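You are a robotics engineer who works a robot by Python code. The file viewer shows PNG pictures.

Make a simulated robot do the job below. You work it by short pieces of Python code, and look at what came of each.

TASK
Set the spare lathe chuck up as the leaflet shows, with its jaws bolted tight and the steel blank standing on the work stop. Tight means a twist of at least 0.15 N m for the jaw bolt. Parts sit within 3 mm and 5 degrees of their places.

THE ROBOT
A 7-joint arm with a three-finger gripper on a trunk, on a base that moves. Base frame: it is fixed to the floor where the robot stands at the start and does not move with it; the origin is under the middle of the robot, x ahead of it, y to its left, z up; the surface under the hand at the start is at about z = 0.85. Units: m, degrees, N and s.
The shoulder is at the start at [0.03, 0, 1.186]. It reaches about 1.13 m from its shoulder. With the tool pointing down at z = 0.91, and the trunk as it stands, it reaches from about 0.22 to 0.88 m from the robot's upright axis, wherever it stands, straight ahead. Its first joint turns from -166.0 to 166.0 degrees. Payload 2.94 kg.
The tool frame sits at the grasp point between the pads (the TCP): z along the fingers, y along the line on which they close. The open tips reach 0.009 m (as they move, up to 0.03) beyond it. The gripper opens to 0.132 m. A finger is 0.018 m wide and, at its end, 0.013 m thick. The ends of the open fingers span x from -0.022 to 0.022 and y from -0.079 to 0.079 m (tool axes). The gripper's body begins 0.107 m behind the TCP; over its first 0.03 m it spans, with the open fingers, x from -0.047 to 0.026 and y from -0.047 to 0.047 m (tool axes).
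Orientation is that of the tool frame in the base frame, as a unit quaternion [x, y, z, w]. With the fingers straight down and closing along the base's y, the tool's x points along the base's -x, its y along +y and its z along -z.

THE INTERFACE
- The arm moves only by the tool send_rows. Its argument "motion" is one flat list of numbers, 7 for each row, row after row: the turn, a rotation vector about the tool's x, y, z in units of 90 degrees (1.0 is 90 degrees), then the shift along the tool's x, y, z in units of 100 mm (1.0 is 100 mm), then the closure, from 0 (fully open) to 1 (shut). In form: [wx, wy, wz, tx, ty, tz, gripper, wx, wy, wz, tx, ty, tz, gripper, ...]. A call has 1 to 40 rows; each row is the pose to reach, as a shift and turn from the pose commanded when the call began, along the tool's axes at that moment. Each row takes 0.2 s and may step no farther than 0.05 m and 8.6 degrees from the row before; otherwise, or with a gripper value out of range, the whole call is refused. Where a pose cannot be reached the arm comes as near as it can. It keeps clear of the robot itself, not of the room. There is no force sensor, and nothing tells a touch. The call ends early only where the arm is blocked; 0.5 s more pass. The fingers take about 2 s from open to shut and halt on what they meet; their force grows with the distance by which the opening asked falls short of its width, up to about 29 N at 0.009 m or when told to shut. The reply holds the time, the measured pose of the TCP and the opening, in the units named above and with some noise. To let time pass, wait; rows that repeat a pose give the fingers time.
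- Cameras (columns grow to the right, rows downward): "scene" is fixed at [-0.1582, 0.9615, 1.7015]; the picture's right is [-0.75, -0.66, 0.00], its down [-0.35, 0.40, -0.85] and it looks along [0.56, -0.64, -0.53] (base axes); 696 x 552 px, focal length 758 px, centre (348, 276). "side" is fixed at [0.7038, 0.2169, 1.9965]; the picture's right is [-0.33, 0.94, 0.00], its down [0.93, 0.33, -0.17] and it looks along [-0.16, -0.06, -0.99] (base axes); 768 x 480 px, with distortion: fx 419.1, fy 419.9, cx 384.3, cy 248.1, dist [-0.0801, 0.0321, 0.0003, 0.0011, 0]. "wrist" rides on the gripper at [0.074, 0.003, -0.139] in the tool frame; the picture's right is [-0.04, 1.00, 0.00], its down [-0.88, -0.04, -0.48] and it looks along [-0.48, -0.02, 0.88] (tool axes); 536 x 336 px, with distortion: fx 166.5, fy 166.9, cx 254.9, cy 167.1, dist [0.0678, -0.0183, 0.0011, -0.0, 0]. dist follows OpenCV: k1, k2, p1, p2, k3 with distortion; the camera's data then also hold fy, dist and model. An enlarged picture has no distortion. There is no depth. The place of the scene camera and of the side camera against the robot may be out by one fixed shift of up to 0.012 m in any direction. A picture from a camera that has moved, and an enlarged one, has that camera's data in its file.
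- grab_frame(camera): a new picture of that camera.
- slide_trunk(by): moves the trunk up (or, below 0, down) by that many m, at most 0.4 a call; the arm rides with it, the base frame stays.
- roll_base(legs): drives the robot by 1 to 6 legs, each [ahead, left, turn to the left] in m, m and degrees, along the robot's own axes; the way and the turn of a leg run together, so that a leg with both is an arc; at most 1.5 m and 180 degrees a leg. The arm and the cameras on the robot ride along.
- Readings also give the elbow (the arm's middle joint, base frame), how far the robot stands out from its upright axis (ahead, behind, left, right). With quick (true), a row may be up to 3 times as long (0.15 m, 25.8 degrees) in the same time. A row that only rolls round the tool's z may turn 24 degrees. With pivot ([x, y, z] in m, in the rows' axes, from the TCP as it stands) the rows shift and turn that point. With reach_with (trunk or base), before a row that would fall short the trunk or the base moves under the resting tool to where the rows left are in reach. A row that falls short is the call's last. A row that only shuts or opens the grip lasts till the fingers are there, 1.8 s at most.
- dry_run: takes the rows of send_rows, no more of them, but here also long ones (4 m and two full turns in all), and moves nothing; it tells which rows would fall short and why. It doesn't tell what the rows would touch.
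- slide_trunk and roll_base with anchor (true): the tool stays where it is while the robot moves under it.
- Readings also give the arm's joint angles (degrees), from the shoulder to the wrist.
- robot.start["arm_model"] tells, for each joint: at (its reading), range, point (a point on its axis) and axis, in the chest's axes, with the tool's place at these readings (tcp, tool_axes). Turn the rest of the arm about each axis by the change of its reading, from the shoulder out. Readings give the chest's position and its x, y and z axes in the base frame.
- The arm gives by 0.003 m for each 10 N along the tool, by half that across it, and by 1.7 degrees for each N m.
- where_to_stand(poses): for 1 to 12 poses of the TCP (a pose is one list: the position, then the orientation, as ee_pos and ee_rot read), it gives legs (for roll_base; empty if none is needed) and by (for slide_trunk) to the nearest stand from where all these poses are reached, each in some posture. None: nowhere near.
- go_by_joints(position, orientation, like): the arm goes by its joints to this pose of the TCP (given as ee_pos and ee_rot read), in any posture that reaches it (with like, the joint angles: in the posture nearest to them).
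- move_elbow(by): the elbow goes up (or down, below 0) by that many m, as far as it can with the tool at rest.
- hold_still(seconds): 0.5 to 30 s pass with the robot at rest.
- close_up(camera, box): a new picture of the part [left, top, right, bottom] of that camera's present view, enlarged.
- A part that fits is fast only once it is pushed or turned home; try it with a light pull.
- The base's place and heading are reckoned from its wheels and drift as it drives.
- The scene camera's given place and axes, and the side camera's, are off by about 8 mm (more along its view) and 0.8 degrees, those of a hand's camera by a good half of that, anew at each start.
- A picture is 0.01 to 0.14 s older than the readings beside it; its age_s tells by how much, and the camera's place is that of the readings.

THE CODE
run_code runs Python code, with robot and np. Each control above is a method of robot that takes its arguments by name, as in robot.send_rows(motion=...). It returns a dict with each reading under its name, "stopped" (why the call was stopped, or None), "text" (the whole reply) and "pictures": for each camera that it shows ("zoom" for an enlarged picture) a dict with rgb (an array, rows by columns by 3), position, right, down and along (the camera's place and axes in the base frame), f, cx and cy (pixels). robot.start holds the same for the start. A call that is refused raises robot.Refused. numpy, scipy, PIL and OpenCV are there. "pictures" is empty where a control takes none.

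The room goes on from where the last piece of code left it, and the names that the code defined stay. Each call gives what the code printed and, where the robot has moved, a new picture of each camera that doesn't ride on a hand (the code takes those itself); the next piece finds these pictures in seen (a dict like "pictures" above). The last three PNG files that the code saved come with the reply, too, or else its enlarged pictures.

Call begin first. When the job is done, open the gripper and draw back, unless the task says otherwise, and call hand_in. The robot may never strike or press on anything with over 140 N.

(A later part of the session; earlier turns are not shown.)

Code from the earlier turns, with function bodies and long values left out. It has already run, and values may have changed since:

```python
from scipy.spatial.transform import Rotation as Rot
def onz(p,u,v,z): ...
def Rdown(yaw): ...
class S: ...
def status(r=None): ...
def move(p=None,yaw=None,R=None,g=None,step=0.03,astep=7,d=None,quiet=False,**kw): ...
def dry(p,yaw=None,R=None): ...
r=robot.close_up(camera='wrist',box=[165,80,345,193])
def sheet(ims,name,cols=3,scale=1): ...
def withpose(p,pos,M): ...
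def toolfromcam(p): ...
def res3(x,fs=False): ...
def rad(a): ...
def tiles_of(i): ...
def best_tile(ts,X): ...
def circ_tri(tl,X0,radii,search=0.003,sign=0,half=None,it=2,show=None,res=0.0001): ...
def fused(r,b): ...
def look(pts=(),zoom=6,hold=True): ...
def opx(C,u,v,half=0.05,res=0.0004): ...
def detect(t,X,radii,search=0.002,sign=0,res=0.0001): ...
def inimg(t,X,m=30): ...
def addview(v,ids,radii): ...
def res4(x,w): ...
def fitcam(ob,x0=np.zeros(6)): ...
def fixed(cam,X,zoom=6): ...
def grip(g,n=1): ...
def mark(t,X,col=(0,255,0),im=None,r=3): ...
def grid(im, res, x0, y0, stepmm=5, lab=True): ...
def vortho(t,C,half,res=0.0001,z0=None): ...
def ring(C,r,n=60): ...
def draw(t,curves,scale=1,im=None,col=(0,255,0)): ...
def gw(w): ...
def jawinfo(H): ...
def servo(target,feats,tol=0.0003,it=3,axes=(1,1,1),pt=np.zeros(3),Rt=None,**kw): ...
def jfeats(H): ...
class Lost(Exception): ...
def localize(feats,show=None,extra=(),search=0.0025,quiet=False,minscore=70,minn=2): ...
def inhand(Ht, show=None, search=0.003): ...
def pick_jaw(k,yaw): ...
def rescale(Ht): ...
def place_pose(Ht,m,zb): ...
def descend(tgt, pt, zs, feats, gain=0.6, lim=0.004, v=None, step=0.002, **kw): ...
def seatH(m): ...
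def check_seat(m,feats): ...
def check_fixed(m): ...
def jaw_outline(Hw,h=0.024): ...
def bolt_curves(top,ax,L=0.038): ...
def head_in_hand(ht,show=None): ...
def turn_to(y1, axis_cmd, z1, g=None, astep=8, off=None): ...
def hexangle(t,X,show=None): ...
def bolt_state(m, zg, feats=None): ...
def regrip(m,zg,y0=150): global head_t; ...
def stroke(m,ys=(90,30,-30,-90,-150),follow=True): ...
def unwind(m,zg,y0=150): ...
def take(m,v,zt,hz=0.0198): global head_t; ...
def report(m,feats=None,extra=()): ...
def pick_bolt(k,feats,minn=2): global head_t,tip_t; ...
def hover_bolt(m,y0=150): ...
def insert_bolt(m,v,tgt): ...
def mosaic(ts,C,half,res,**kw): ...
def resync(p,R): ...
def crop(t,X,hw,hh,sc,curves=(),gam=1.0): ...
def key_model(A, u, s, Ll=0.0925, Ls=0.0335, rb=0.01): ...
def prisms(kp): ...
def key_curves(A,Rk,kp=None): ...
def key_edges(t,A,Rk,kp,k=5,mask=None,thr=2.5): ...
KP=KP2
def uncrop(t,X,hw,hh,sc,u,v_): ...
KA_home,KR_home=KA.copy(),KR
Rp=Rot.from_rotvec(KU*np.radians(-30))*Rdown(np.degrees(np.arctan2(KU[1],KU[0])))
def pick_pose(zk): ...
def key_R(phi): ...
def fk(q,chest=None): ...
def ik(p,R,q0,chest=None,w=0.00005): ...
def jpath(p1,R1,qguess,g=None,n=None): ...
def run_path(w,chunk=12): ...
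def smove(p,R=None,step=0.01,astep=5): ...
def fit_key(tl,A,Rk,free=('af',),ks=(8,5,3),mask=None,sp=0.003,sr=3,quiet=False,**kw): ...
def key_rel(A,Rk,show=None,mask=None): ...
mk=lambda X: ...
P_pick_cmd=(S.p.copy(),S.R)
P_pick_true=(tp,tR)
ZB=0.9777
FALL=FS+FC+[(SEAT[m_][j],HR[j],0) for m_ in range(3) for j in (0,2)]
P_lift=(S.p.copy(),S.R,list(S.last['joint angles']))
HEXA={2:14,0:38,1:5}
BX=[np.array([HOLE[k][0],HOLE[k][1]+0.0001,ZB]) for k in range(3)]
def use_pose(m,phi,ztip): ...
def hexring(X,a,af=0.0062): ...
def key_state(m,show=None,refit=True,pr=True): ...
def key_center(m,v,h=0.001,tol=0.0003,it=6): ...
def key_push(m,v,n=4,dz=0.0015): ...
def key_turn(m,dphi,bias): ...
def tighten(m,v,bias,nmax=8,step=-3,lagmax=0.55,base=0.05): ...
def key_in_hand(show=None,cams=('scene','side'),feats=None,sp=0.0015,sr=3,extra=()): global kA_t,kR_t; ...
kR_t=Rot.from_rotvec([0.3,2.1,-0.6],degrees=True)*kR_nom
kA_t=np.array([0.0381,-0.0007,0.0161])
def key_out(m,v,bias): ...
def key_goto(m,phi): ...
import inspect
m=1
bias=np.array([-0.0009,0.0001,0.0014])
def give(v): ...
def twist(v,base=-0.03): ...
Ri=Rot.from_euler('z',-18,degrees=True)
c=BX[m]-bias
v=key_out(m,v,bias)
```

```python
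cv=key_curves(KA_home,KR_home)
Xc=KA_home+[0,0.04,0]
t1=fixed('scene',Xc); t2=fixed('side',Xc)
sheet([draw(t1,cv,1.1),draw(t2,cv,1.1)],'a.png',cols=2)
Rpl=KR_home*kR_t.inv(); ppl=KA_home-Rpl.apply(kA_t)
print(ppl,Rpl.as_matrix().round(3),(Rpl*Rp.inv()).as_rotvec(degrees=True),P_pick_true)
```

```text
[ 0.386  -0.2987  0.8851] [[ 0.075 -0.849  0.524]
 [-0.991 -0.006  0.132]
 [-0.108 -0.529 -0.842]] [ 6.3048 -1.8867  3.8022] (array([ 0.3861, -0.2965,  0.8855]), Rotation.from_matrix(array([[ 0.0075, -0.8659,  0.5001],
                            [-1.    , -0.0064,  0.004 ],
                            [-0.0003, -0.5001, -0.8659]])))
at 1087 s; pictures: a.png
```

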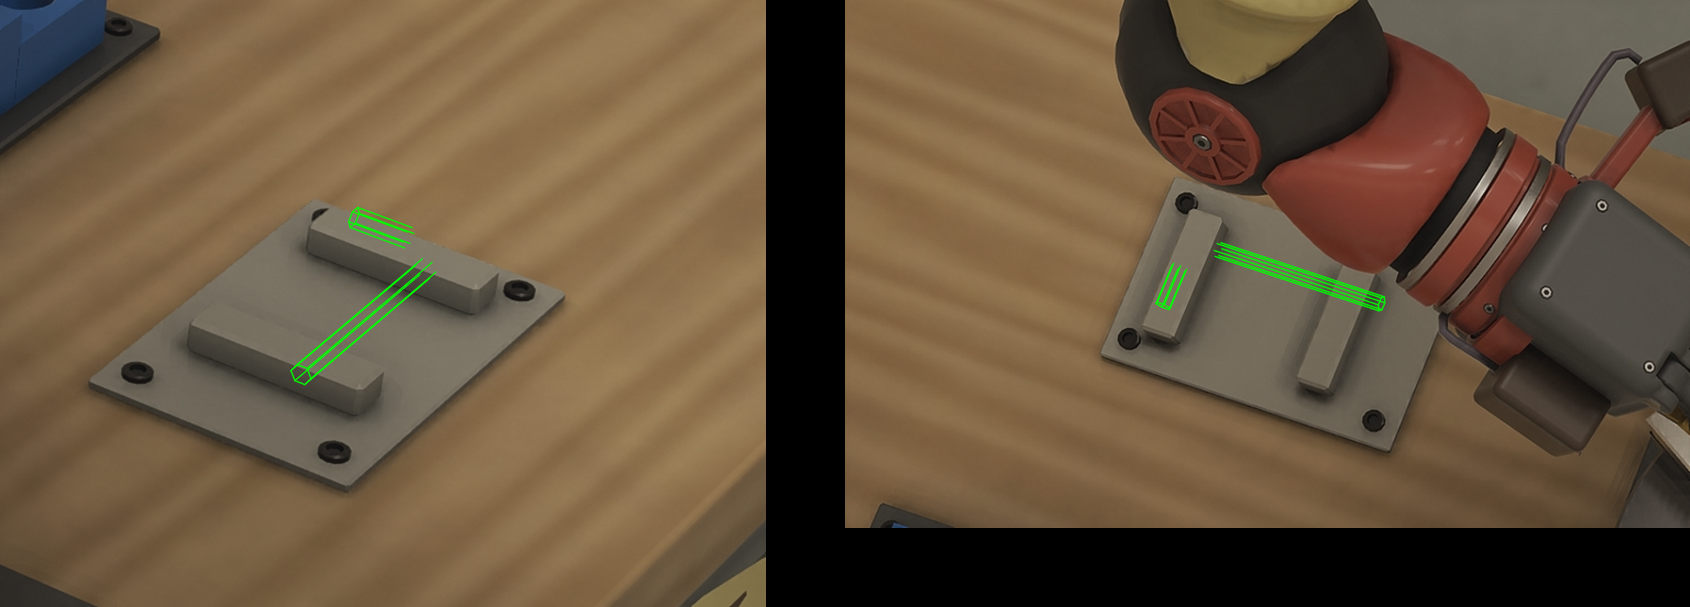

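```python
smove([0.50,-0.16,1.09],step=0.015)
w=jpath(P_lift[0]+[0,0,0.03],P_lift[1],P_lift[2])
for x in w[::4]:
    print(x[0].round(3), 'tool z',x[1].apply([0,0,1]).round(2),'cam',(x[0]+x[1].apply([0.074,0.003,-0.139])).round(3))
```

```text
p [ 0.5002 -0.1624  1.0896] err mm [ 0.2 -2.4 -0.4] yaw -8.48 rot err [ 0.32 -0.11  0.05] w 0.0061 J [42.7, 11.9, 46.7, 78.4, 47.8, 86.6, -57.3]
joints to [ 50.5  -1.2  28.7 122.1  66.8  24.9 158.4] rows 57 lowest tool z-axis -0.51
[ 0.498 -0.162  1.089] tool z [ 0.18  0.84 -0.51] cam [ 0.401 -0.261  1.164]
[ 0.492 -0.172  1.085] tool z [ 0.24  0.8  -0.55] cam [ 0.394 -0.252  1.179]
[ 0.485 -0.181  1.082] tool z [ 0.29  0.76 -0.58] cam [ 0.393 -0.244  1.193]
[ 0.479 -0.191  1.078] tool z [ 0.34  0.71 -0.61] cam [ 0.397 -0.239  1.204]
[ 0.472 -0.2    1.074] tool z [ 0.39  0.66 -0.64] cam [ 0.405 -0.238  1.211]
[ 0.465 -0.21   1.07 ] tool z [ 0.43  0.61 -0.67] cam [ 0.414 -0.242  1.215]
[ 0.459 -0.219  1.066] tool z [ 0.46  0.55 -0.7 ] cam [ 0.423 -0.252  1.216]
[ 0.452 -0.229  1.063] tool z [ 0.49  0.49 -0.72] cam [ 0.429 -0.266  1.214]
[ 0.446 -0.238  1.059] tool z [ 0.51  0.42 -0.75] cam [ 0.431 -0.285  1.209]
[ 0.439 -0.247  1.055] tool z [ 0.53  0.35 -0.77] cam [ 0.428 -0.305  1.201]
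[ 0.433 -0.257  1.051] tool z [ 0.54  0.28 -0.79] cam [ 0.419 -0.325  1.193]
[ 0.426 -0.266  1.048] tool z [ 0.54  0.21 -0.81] cam [ 0.403 -0.343  1.183]
[ 0.419 -0.276  1.044] tool z [ 0.53  0.14 -0.83] cam [ 0.383 -0.358  1.173]
[ 0.413 -0.285  1.04 ] tool z [ 0.52  0.07 -0.85] cam [ 0.36  -0.367  1.164]
[ 0.406 -0.295  1.036] tool z [ 0.5   0.   -0.87] cam [ 0.335 -0.369  1.155]
at 1091 s; pictures: scene, side
```

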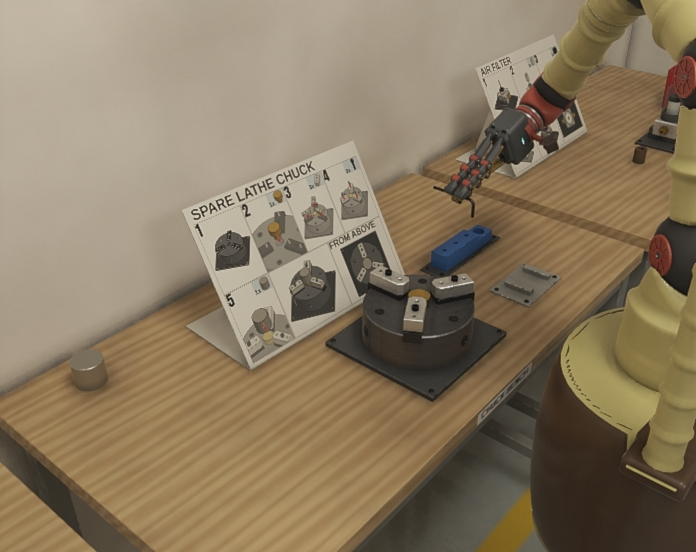

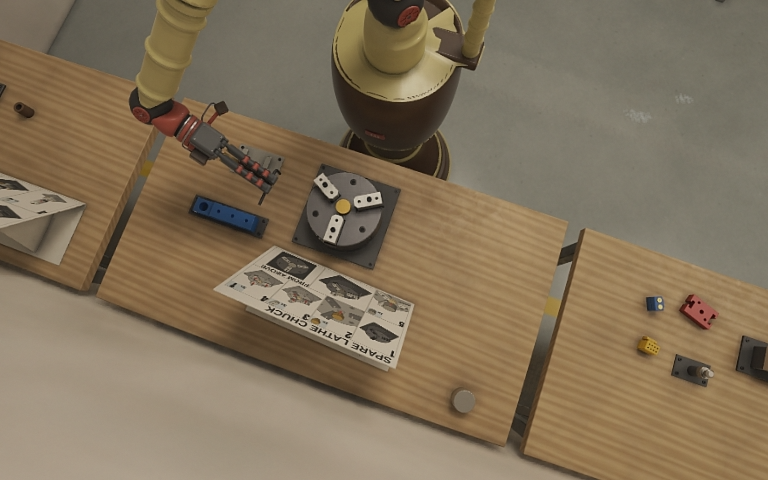

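```python
print(ik(ppl,Rpl,np.array(P_lift[2])).round(1), ik(ppl+[0.02,0,0.1],Rpl,np.array(P_lift[2])).round(1))
w=jpath(P_lift[0],P_lift[1],P_lift[2]); run_path(w)
```

```text
[ 57.1  18.3  36.4 114.4  91.5  30.7 121.9] [ 54.7   7.4  31.2 117.4  72.1  31.9 147.2]
joints to [ 50.5   1.8  30.4 121.7  76.1  23.5 148.3] rows 55 lowest tool z-axis -0.51
p [ 0.4069 -0.295   1.0053] err mm [ 0.6506 -0.3275 -1.0226] yaw 90.59 rot err [-0.07  0.26  0.17] w 0.0061 J [50.9, 4.7, 25.8, 124.4, 77.4, 23.5, 146.3]
at 1104 s; pictures: scene, side
```

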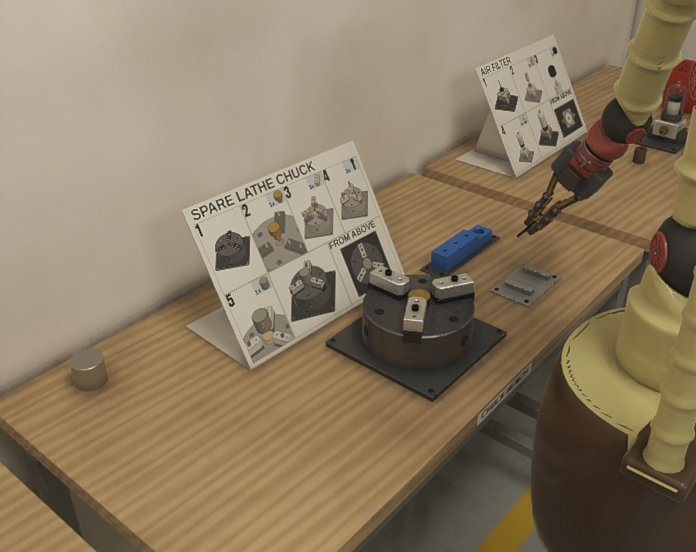

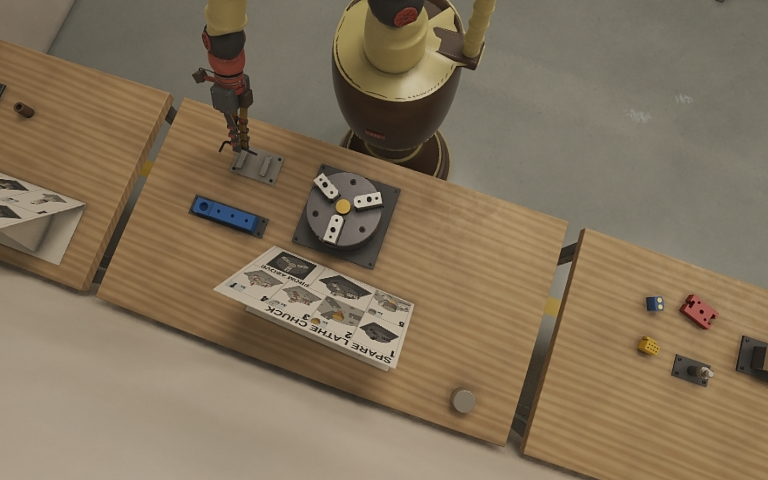

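```python
bk=np.array([-0.0001,-0.0015,0.0010])
smove(ppl-bk+[0.005,0,0.06],Rpl,step=0.01,astep=3)
smove(ppl-bk+[0,0,0.015],Rpl,step=0.006)
def kshow(h):
    v=look([KA_home+[0.01,0.01,h],KA_home+[0,0.06,h]]); tp,tR=v['T']
    A=tp+tR.apply(kA_t); Rk=tR*kR_t
    t1=fixed('scene',Xc); t2=fixed('side',Xc)
    A2,R2,kp=fit_key([t1,t2],A,Rk,ks=(10,5,3),sp=0.002,sr=1,mask=lambda X: X[0]<0.017 or X[0]>0.063)
    print('key-home by hand mm',((A-KA_home)*1000).round(1),'by fixed cams',((A2-KA_home)*1000).round(1),'turn',(R2*KR_home.inv()).as_rotvec(degrees=True).round(1),'true-cmd',((tp-S.p)*1000).round(1))
    cv=key_curves(KA_home+[0,0,h],KR_home)
    sheet([crop(t1,Xc,400,280,2,cv,0.7),crop(t2,Xc,400,280,2.5,cv,0.7)]+[draw(t,cv,1.5) for t in v['tiles'] if t is not None],'a.png',cols=2)
    return A,A2
A,A2=kshow(0.015)
```

```text
p [ 0.3917 -0.2974  0.9429] err mm [ 0.6259 -0.2357 -1.1536] yaw 92.37 rot err [ 0.4  -0.08 -0.06] w 0.0061 J [56.7, 11.7, 32.3, 118.2, 80.2, 31.4, 135.4]
p [ 0.3862 -0.2948  0.8982] err mm [ 0.1259  2.3643 -0.8536] yaw 92.62 rot err [0.17 0.08 0.14] w 0.0061 J [57.3, 14.4, 38.7, 113.9, 87.5, 31.0, 126.2]
key fit: n 97 median px 0.22 shift [-0.19 -0.69  0.01] turn [-0.27 -0.51 -0.25] [5.62]
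key-home by hand mm [-0.2  2.5 13.3] by fixed cams [-0.4  1.8 13.3] turn [-0.  -0.4 -0.1] true-cmd [-0.3  0.9 -0.6]
at 1109 s; pictures: scene, side, a.png
```

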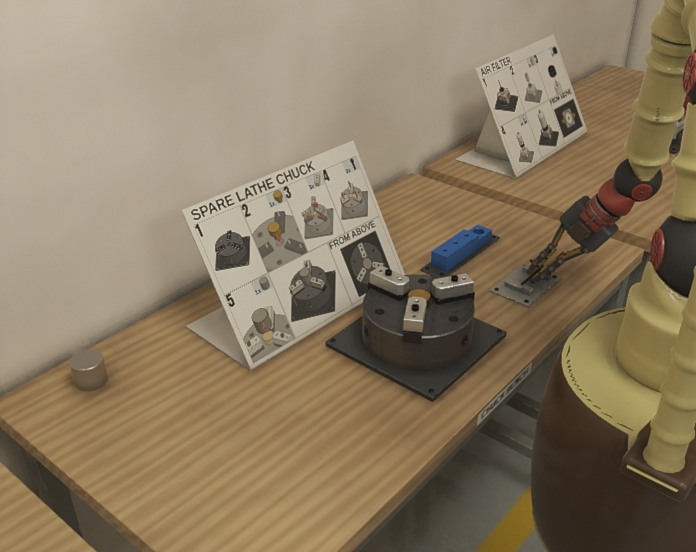

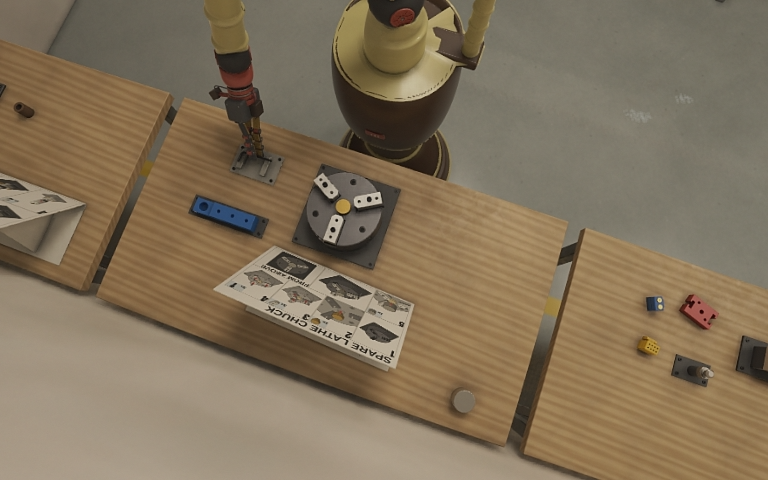

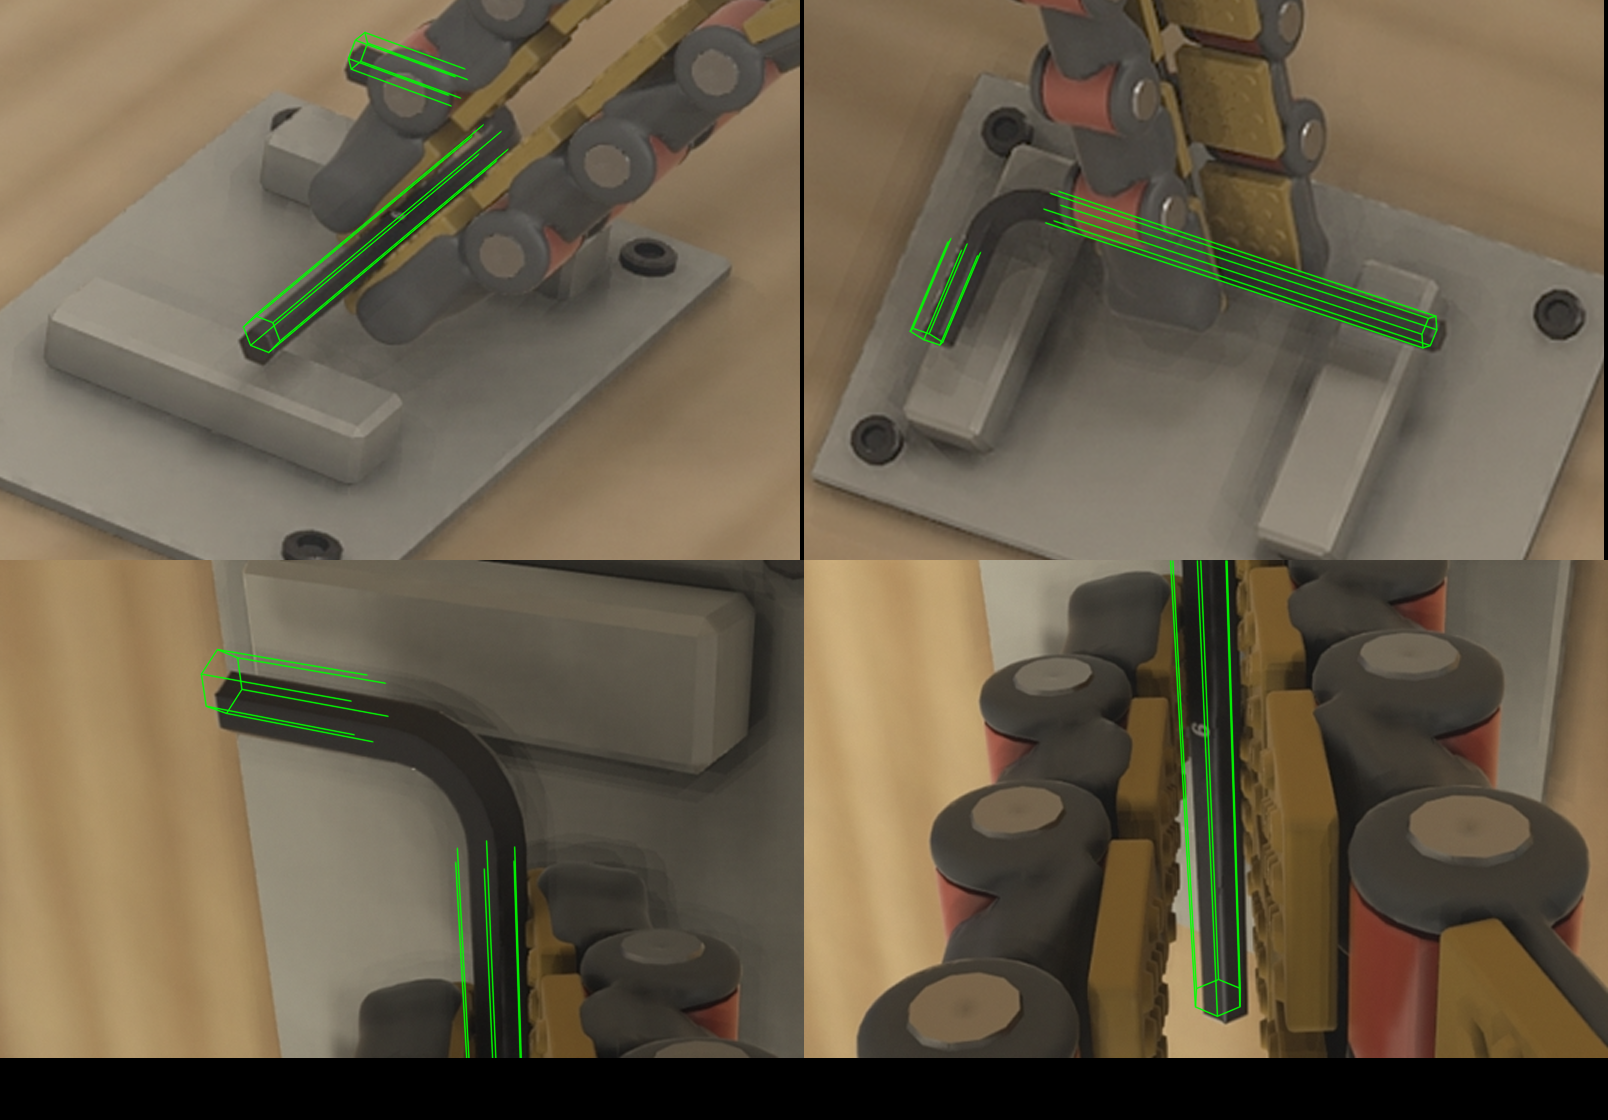

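```python
move(d=[0.0003,-0.0015,-0.007],step=0.003,quiet=True); A,A2=kshow(0.006)
e=KA_home+[0,0,0.0025]-(A+A2)/2; move(d=e,step=0.002,quiet=True); A,A2=kshow(0.0025)
```

```text
key fit: n 93 median px 0.25 shift [ 0.18 -0.05  0.37] turn [-0.28 -0.51 -0.22] [5.56]
key-home by hand mm [ 0.3 -0.1  5.7] by fixed cams [ 0.4 -0.1  6.1] turn [-0.  -0.4 -0.1] true-cmd [-0.2 -0.1 -1.1]
key fit: n 84 median px 0.22 shift [ 0.6  -0.56  0.73] turn [-0.24 -0.47 -0.27] [5.6]
key-home by hand mm [-0.4  0.1  1.9] by fixed cams [ 0.2 -0.4  2.7] turn [-0.  -0.4 -0.1] true-cmd [-0.5 -0.  -1.5]
at 1111 s; pictures: scene, side, a.png
```

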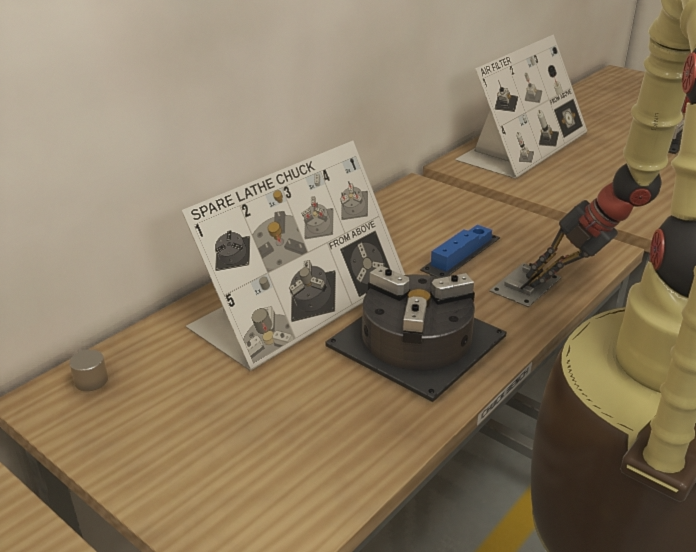

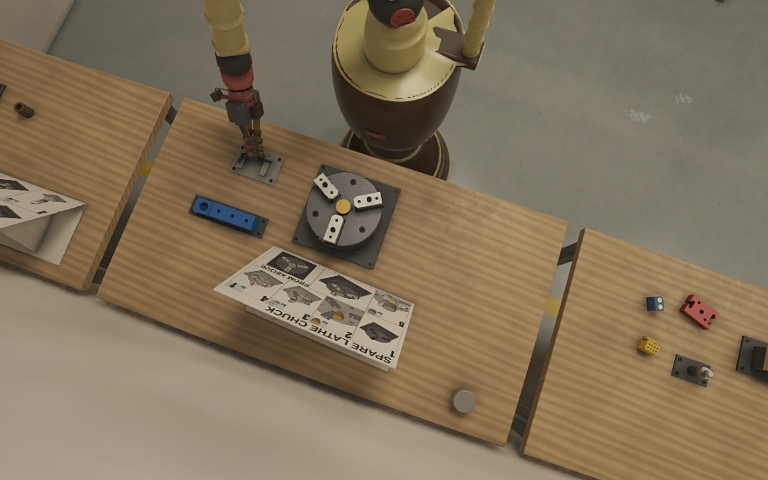

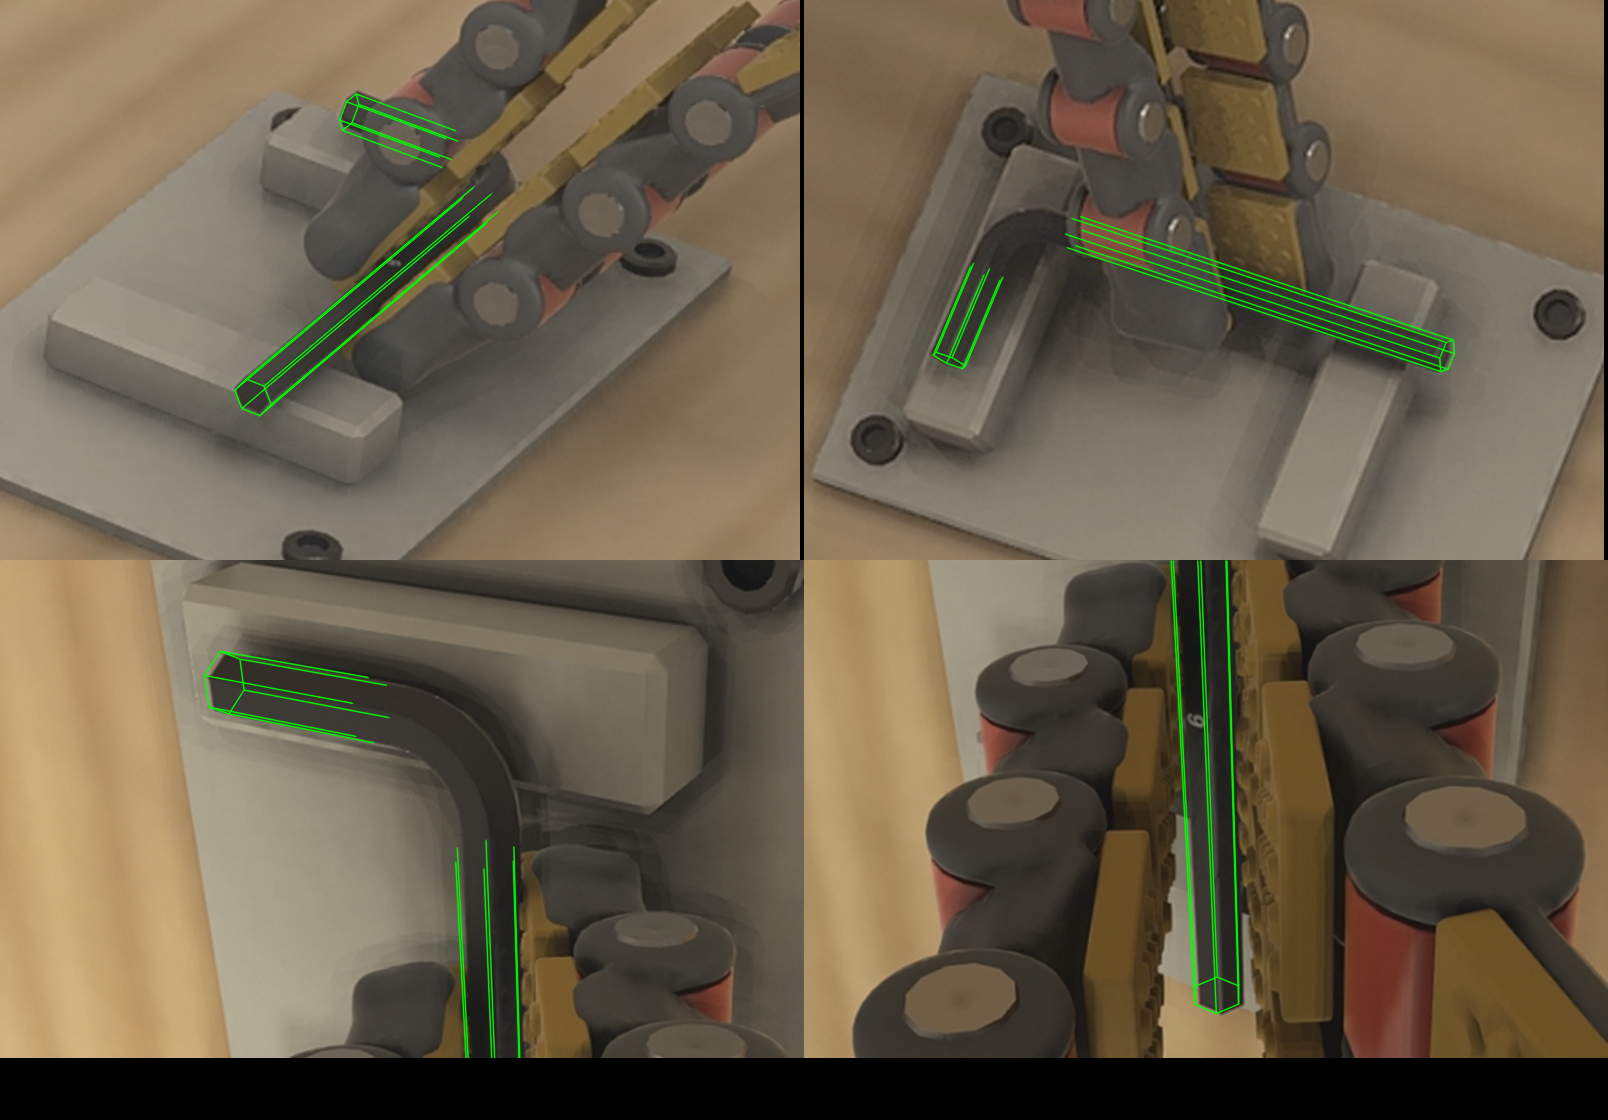

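```python
move(d=[0,0,-0.0008],step=0.001,quiet=True); A,A2=kshow(0.0015)
grip(gw(0.0110),4); status()
A,A2=kshow(0.0)
```

```text
key fit: n 85 median px 0.23 shift [-0.26 -0.29  0.78] turn [-0.31 -0.39 -0.27] [5.6]
key-home by hand mm [ 0.1 -0.9  1.3] by fixed cams [-0.2 -1.2  2. ] turn [-0.1 -0.3 -0.1] true-cmd [-0.  -1.1 -1.4]
g 0.9166666666666666 w 0.0105 t 1113.6
p [ 0.3857 -0.3009  0.888 ] err mm [-0.3149 -2.3266  0.1653] yaw 92.62 rot err [ 0.25 -0.    0.16] w 0.0105 J [57.5, 15.6, 39.6, 112.5, 88.3, 30.9, 125.0]
key fit: n 86 median px 0.17 shift [ 2.2   0.72 -2.13] turn [-0.27 -0.19 -0.54] [5.61]
key-home by hand mm [-1.1 -2.   2.1] by fixed cams [ 1.1 -1.3  0. ] turn [ 0.  -0.  -0.4] true-cmd [-1.2 -2.2 -0.4]
at 1114 s; pictures: scene, side, a.png
```

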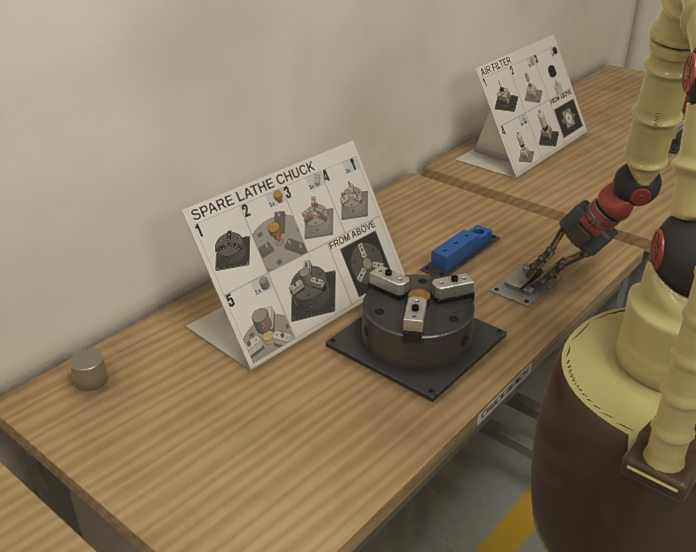

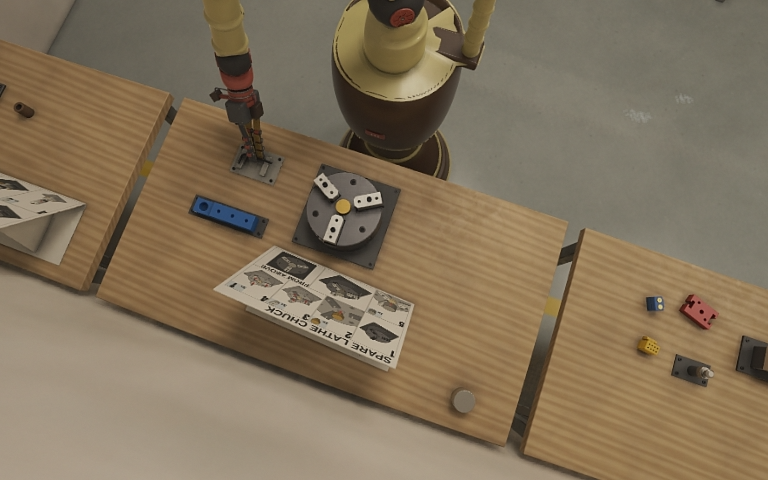

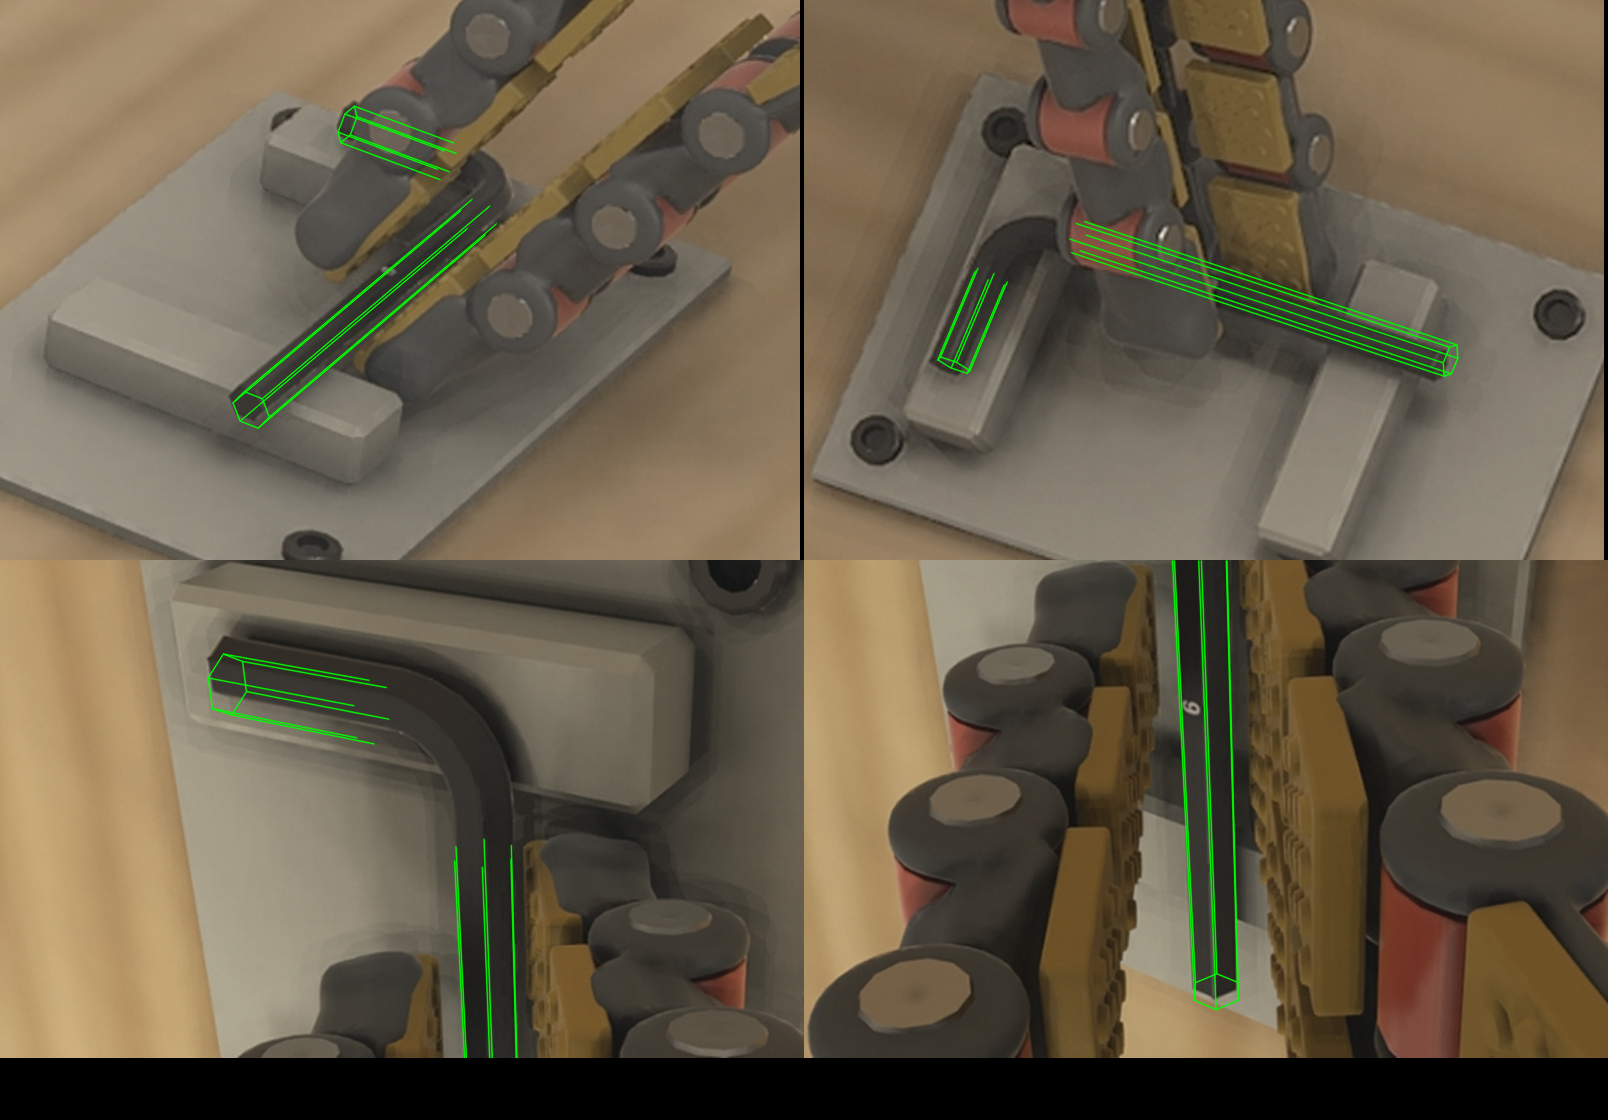

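```python
move(d=S.R.apply([0,0,-0.006]),step=0.002,quiet=True)
move(d=S.R.apply([0,0,-0.022]),step=0.004,quiet=True)
smove(P_lift[0],P_lift[1],step=0.012,astep=3)
t1=fixed('scene',Xc); t2=fixed('side',Xc)
A2,R2,kp=fit_key([t1,t2],KA_home+[0.001,-0.001,0],KR_home,ks=(10,5,3),sp=0.002,sr=1)
print(((A2-KA_home)*1000).round(1),(R2*KR_home.inv()).as_rotvec(degrees=True).round(1))
sheet([crop(t1,Xc,400,280,2,(),0.7),crop(t2,Xc,400,280,2.5,(),0.7)],'a.png',cols=2)
```

```text
p [ 0.4066 -0.2955  1.0054] err mm [ 0.3506 -0.8275 -0.9226] yaw 90.67 rot err [-0.01 -0.16  0.26] w 0.0105 J [51.2, 5.0, 25.2, 124.8, 78.4, 23.9, 145.1]
key fit: n 208 median px 0.22 shift [ 0.12 -0.23 -0.06] turn [ 0.1  -0.24 -0.38] [5.54]
[ 1.1 -1.2 -0.1] [ 0.1 -0.2 -0.4]
at 1119 s; pictures: scene, side, a.png
```

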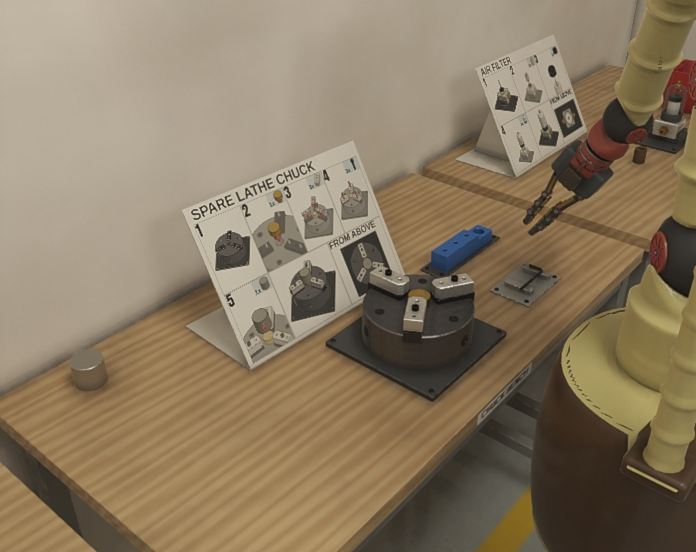

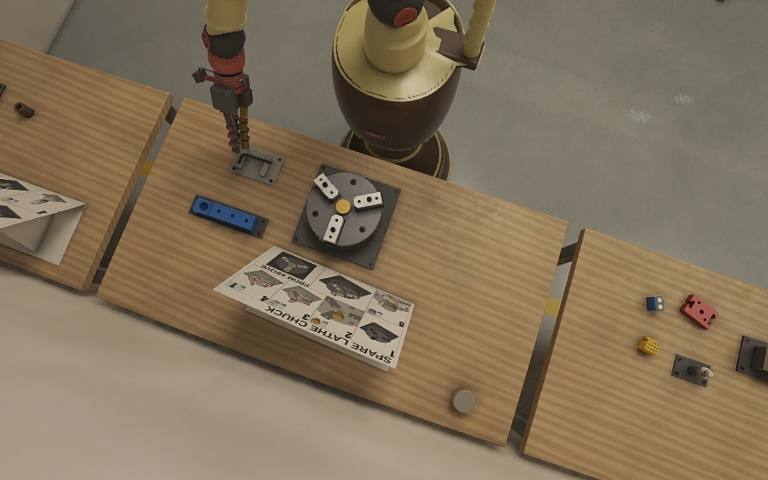

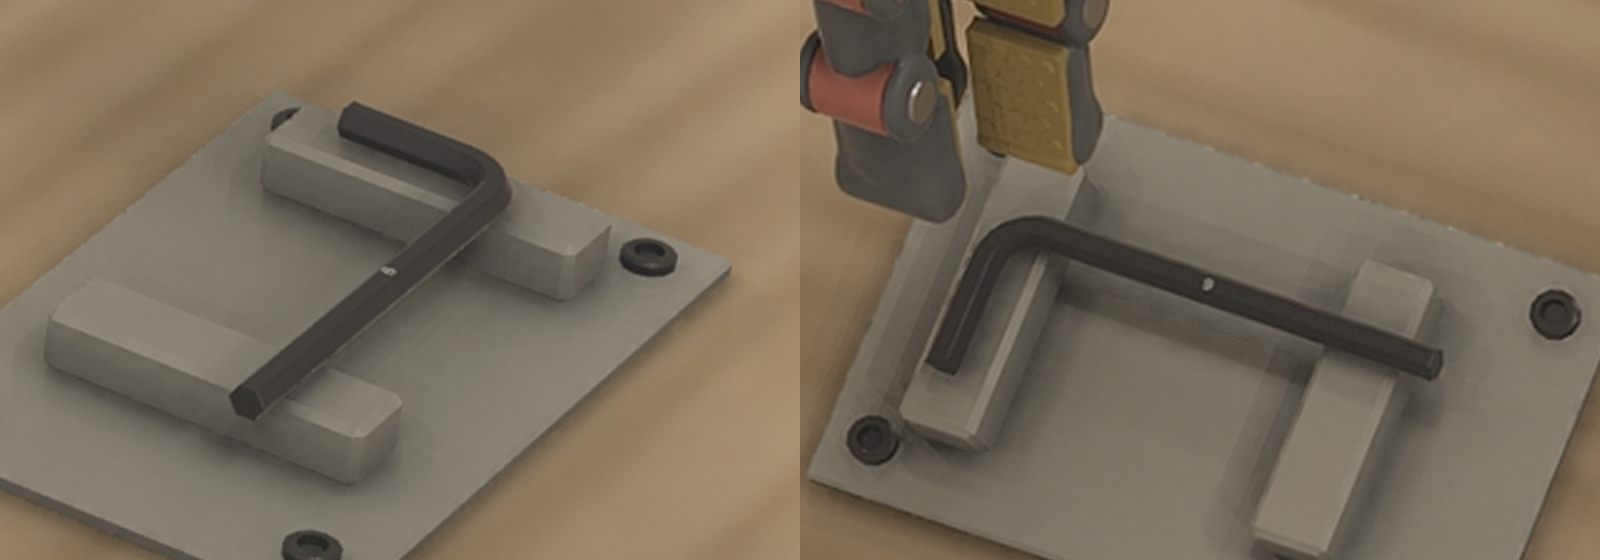

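```python
w=jpath(np.array([0.43,-0.27,1.08]),Rdown(-60),[34,4,34,102,0,40,26]); run_path(w)
a=robot.close_up(camera='scene',box=[215,255,345,365])['pictures']['zoom']['rgb']
b=robot.close_up(camera='scene',box=[30,325,146,417])['pictures']['zoom']['rgb']
c=robot.close_up(camera='side',box=[400,360,528,440])['pictures']['zoom']['rgb']
d=robot.close_up(camera='scene',box=[310,215,426,307])['pictures']['zoom']['rgb']
sheet([a,b,c,d],'a.png',cols=2)
```

```text
joints to [ 33.7  -0.4  31.2 101.4  -0.1  47.9  26.4] rows 33 lowest tool z-axis -0.87
p [ 0.4308 -0.2716  1.0802] err mm [ 0.8 -1.6  0.2] yaw -60.10 rot err [ 0.26 -0.02 -0.1 ] w 0.0105 J [34.5, 3.5, 23.2, 106.9, 0.4, 46.3, 25.3]
at 1127 s; pictures: scene, side, a.png
```

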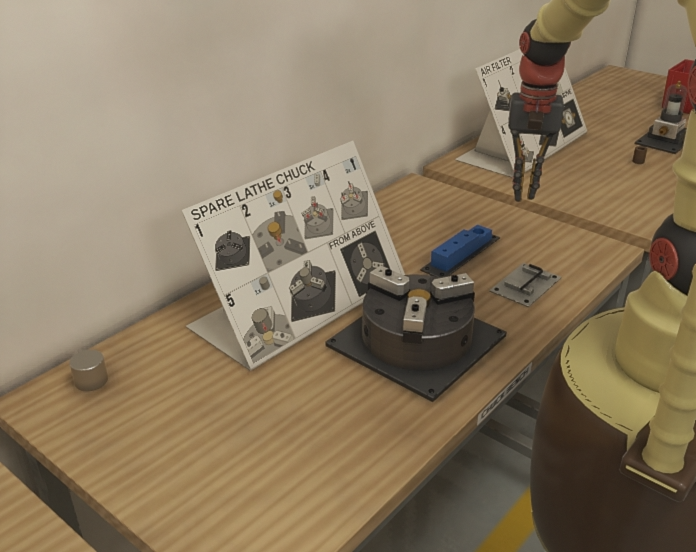

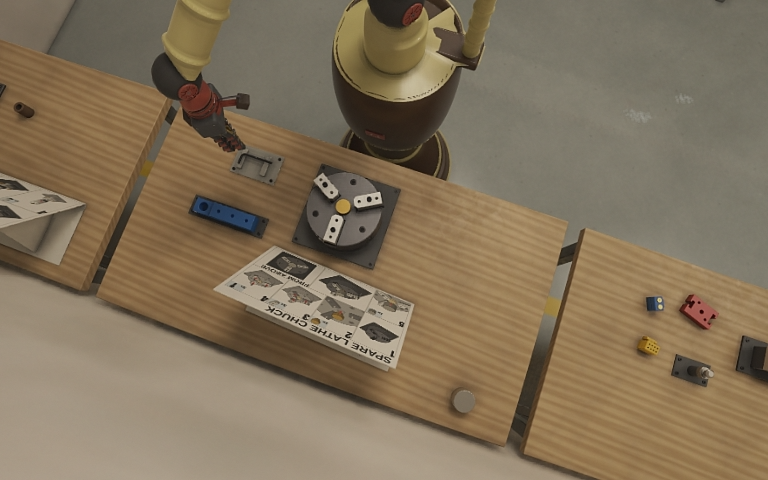

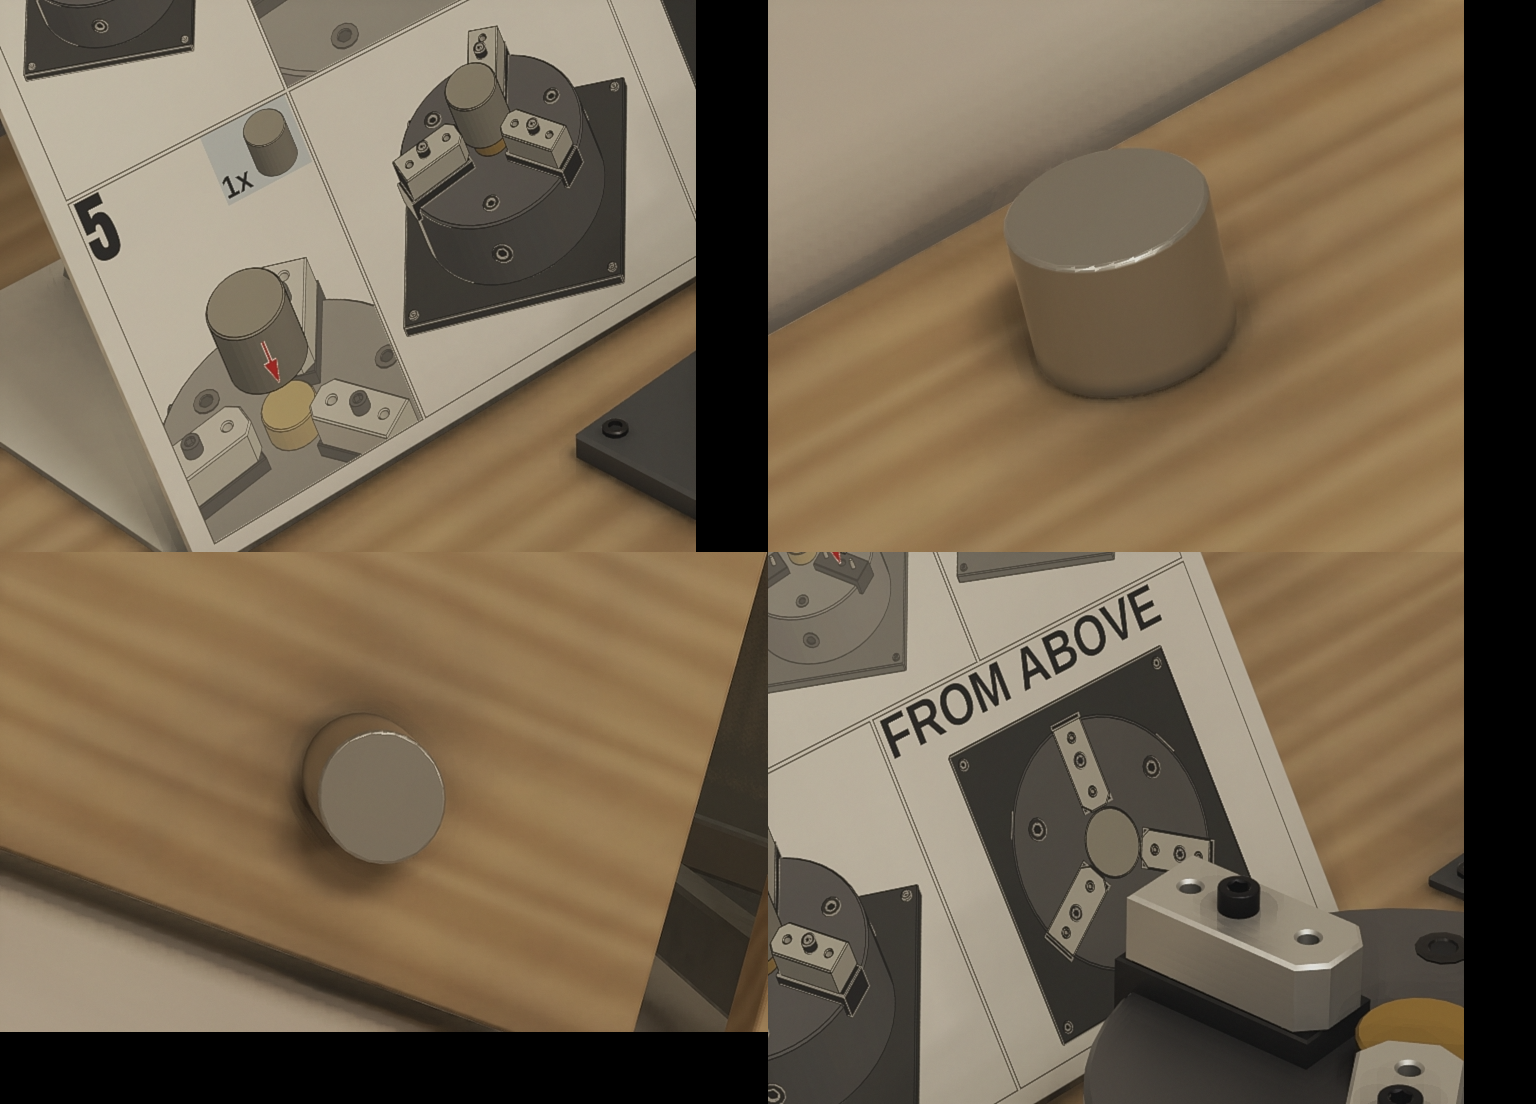

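```python
X0=np.array([0.831,0.461,0.900])
t1=fixed('scene',X0); t2=fixed('side',X0)
Xb_,e_,r_=circ_tri([t1,t2],X0,np.arange(0.024,0.029,0.0002),search=0.006,res=0.0002,show='b.png'); print(Xb_,e_,r_)
cv=[ring(Xb_,0.027),ring([*Xb_[:2],0.851],0.027)]
sheet([draw(t1,cv,1.1),draw(t2,cv,1.1)],'a.png',cols=2)
for uv in [(0,296),(250,390),(480,480)]:
    print('table far edge (side)',onz(t2,np.array(uv,float),0.851))
for uv in [(0,333),(300,168),(600,0)]:
    print('wall foot (scene)',onz(t1,np.array(uv,float),0.851))
q=Rdown(0).as_quat().tolist()
r=robot.where_to_stand(poses=[[*Xb_[:2].tolist(),0.90]+q,[*Xb_[:2].tolist(),1.05]+q,[0.468,0.01,1.0]+q,[0.468,0.01,1.1]+q]); print(r['text'])
print(S.last['text'])
```

```text
[0.8299 0.4641 0.8987] [0.1927 0.1927] [28.  26.8]
Traceback (most recent call last):
  File "code106", line 7, in <module>
    print('table far edge (side)',onz(t2,np.array(uv,float),0.851))
                                  ~~~^^^^^^^^^^^^^^^^^^^^^^^^^^^^^
TypeError: onz() missing 1 required positional argument: 'z'
at 1127 s; pictures: b.png, a.png
```

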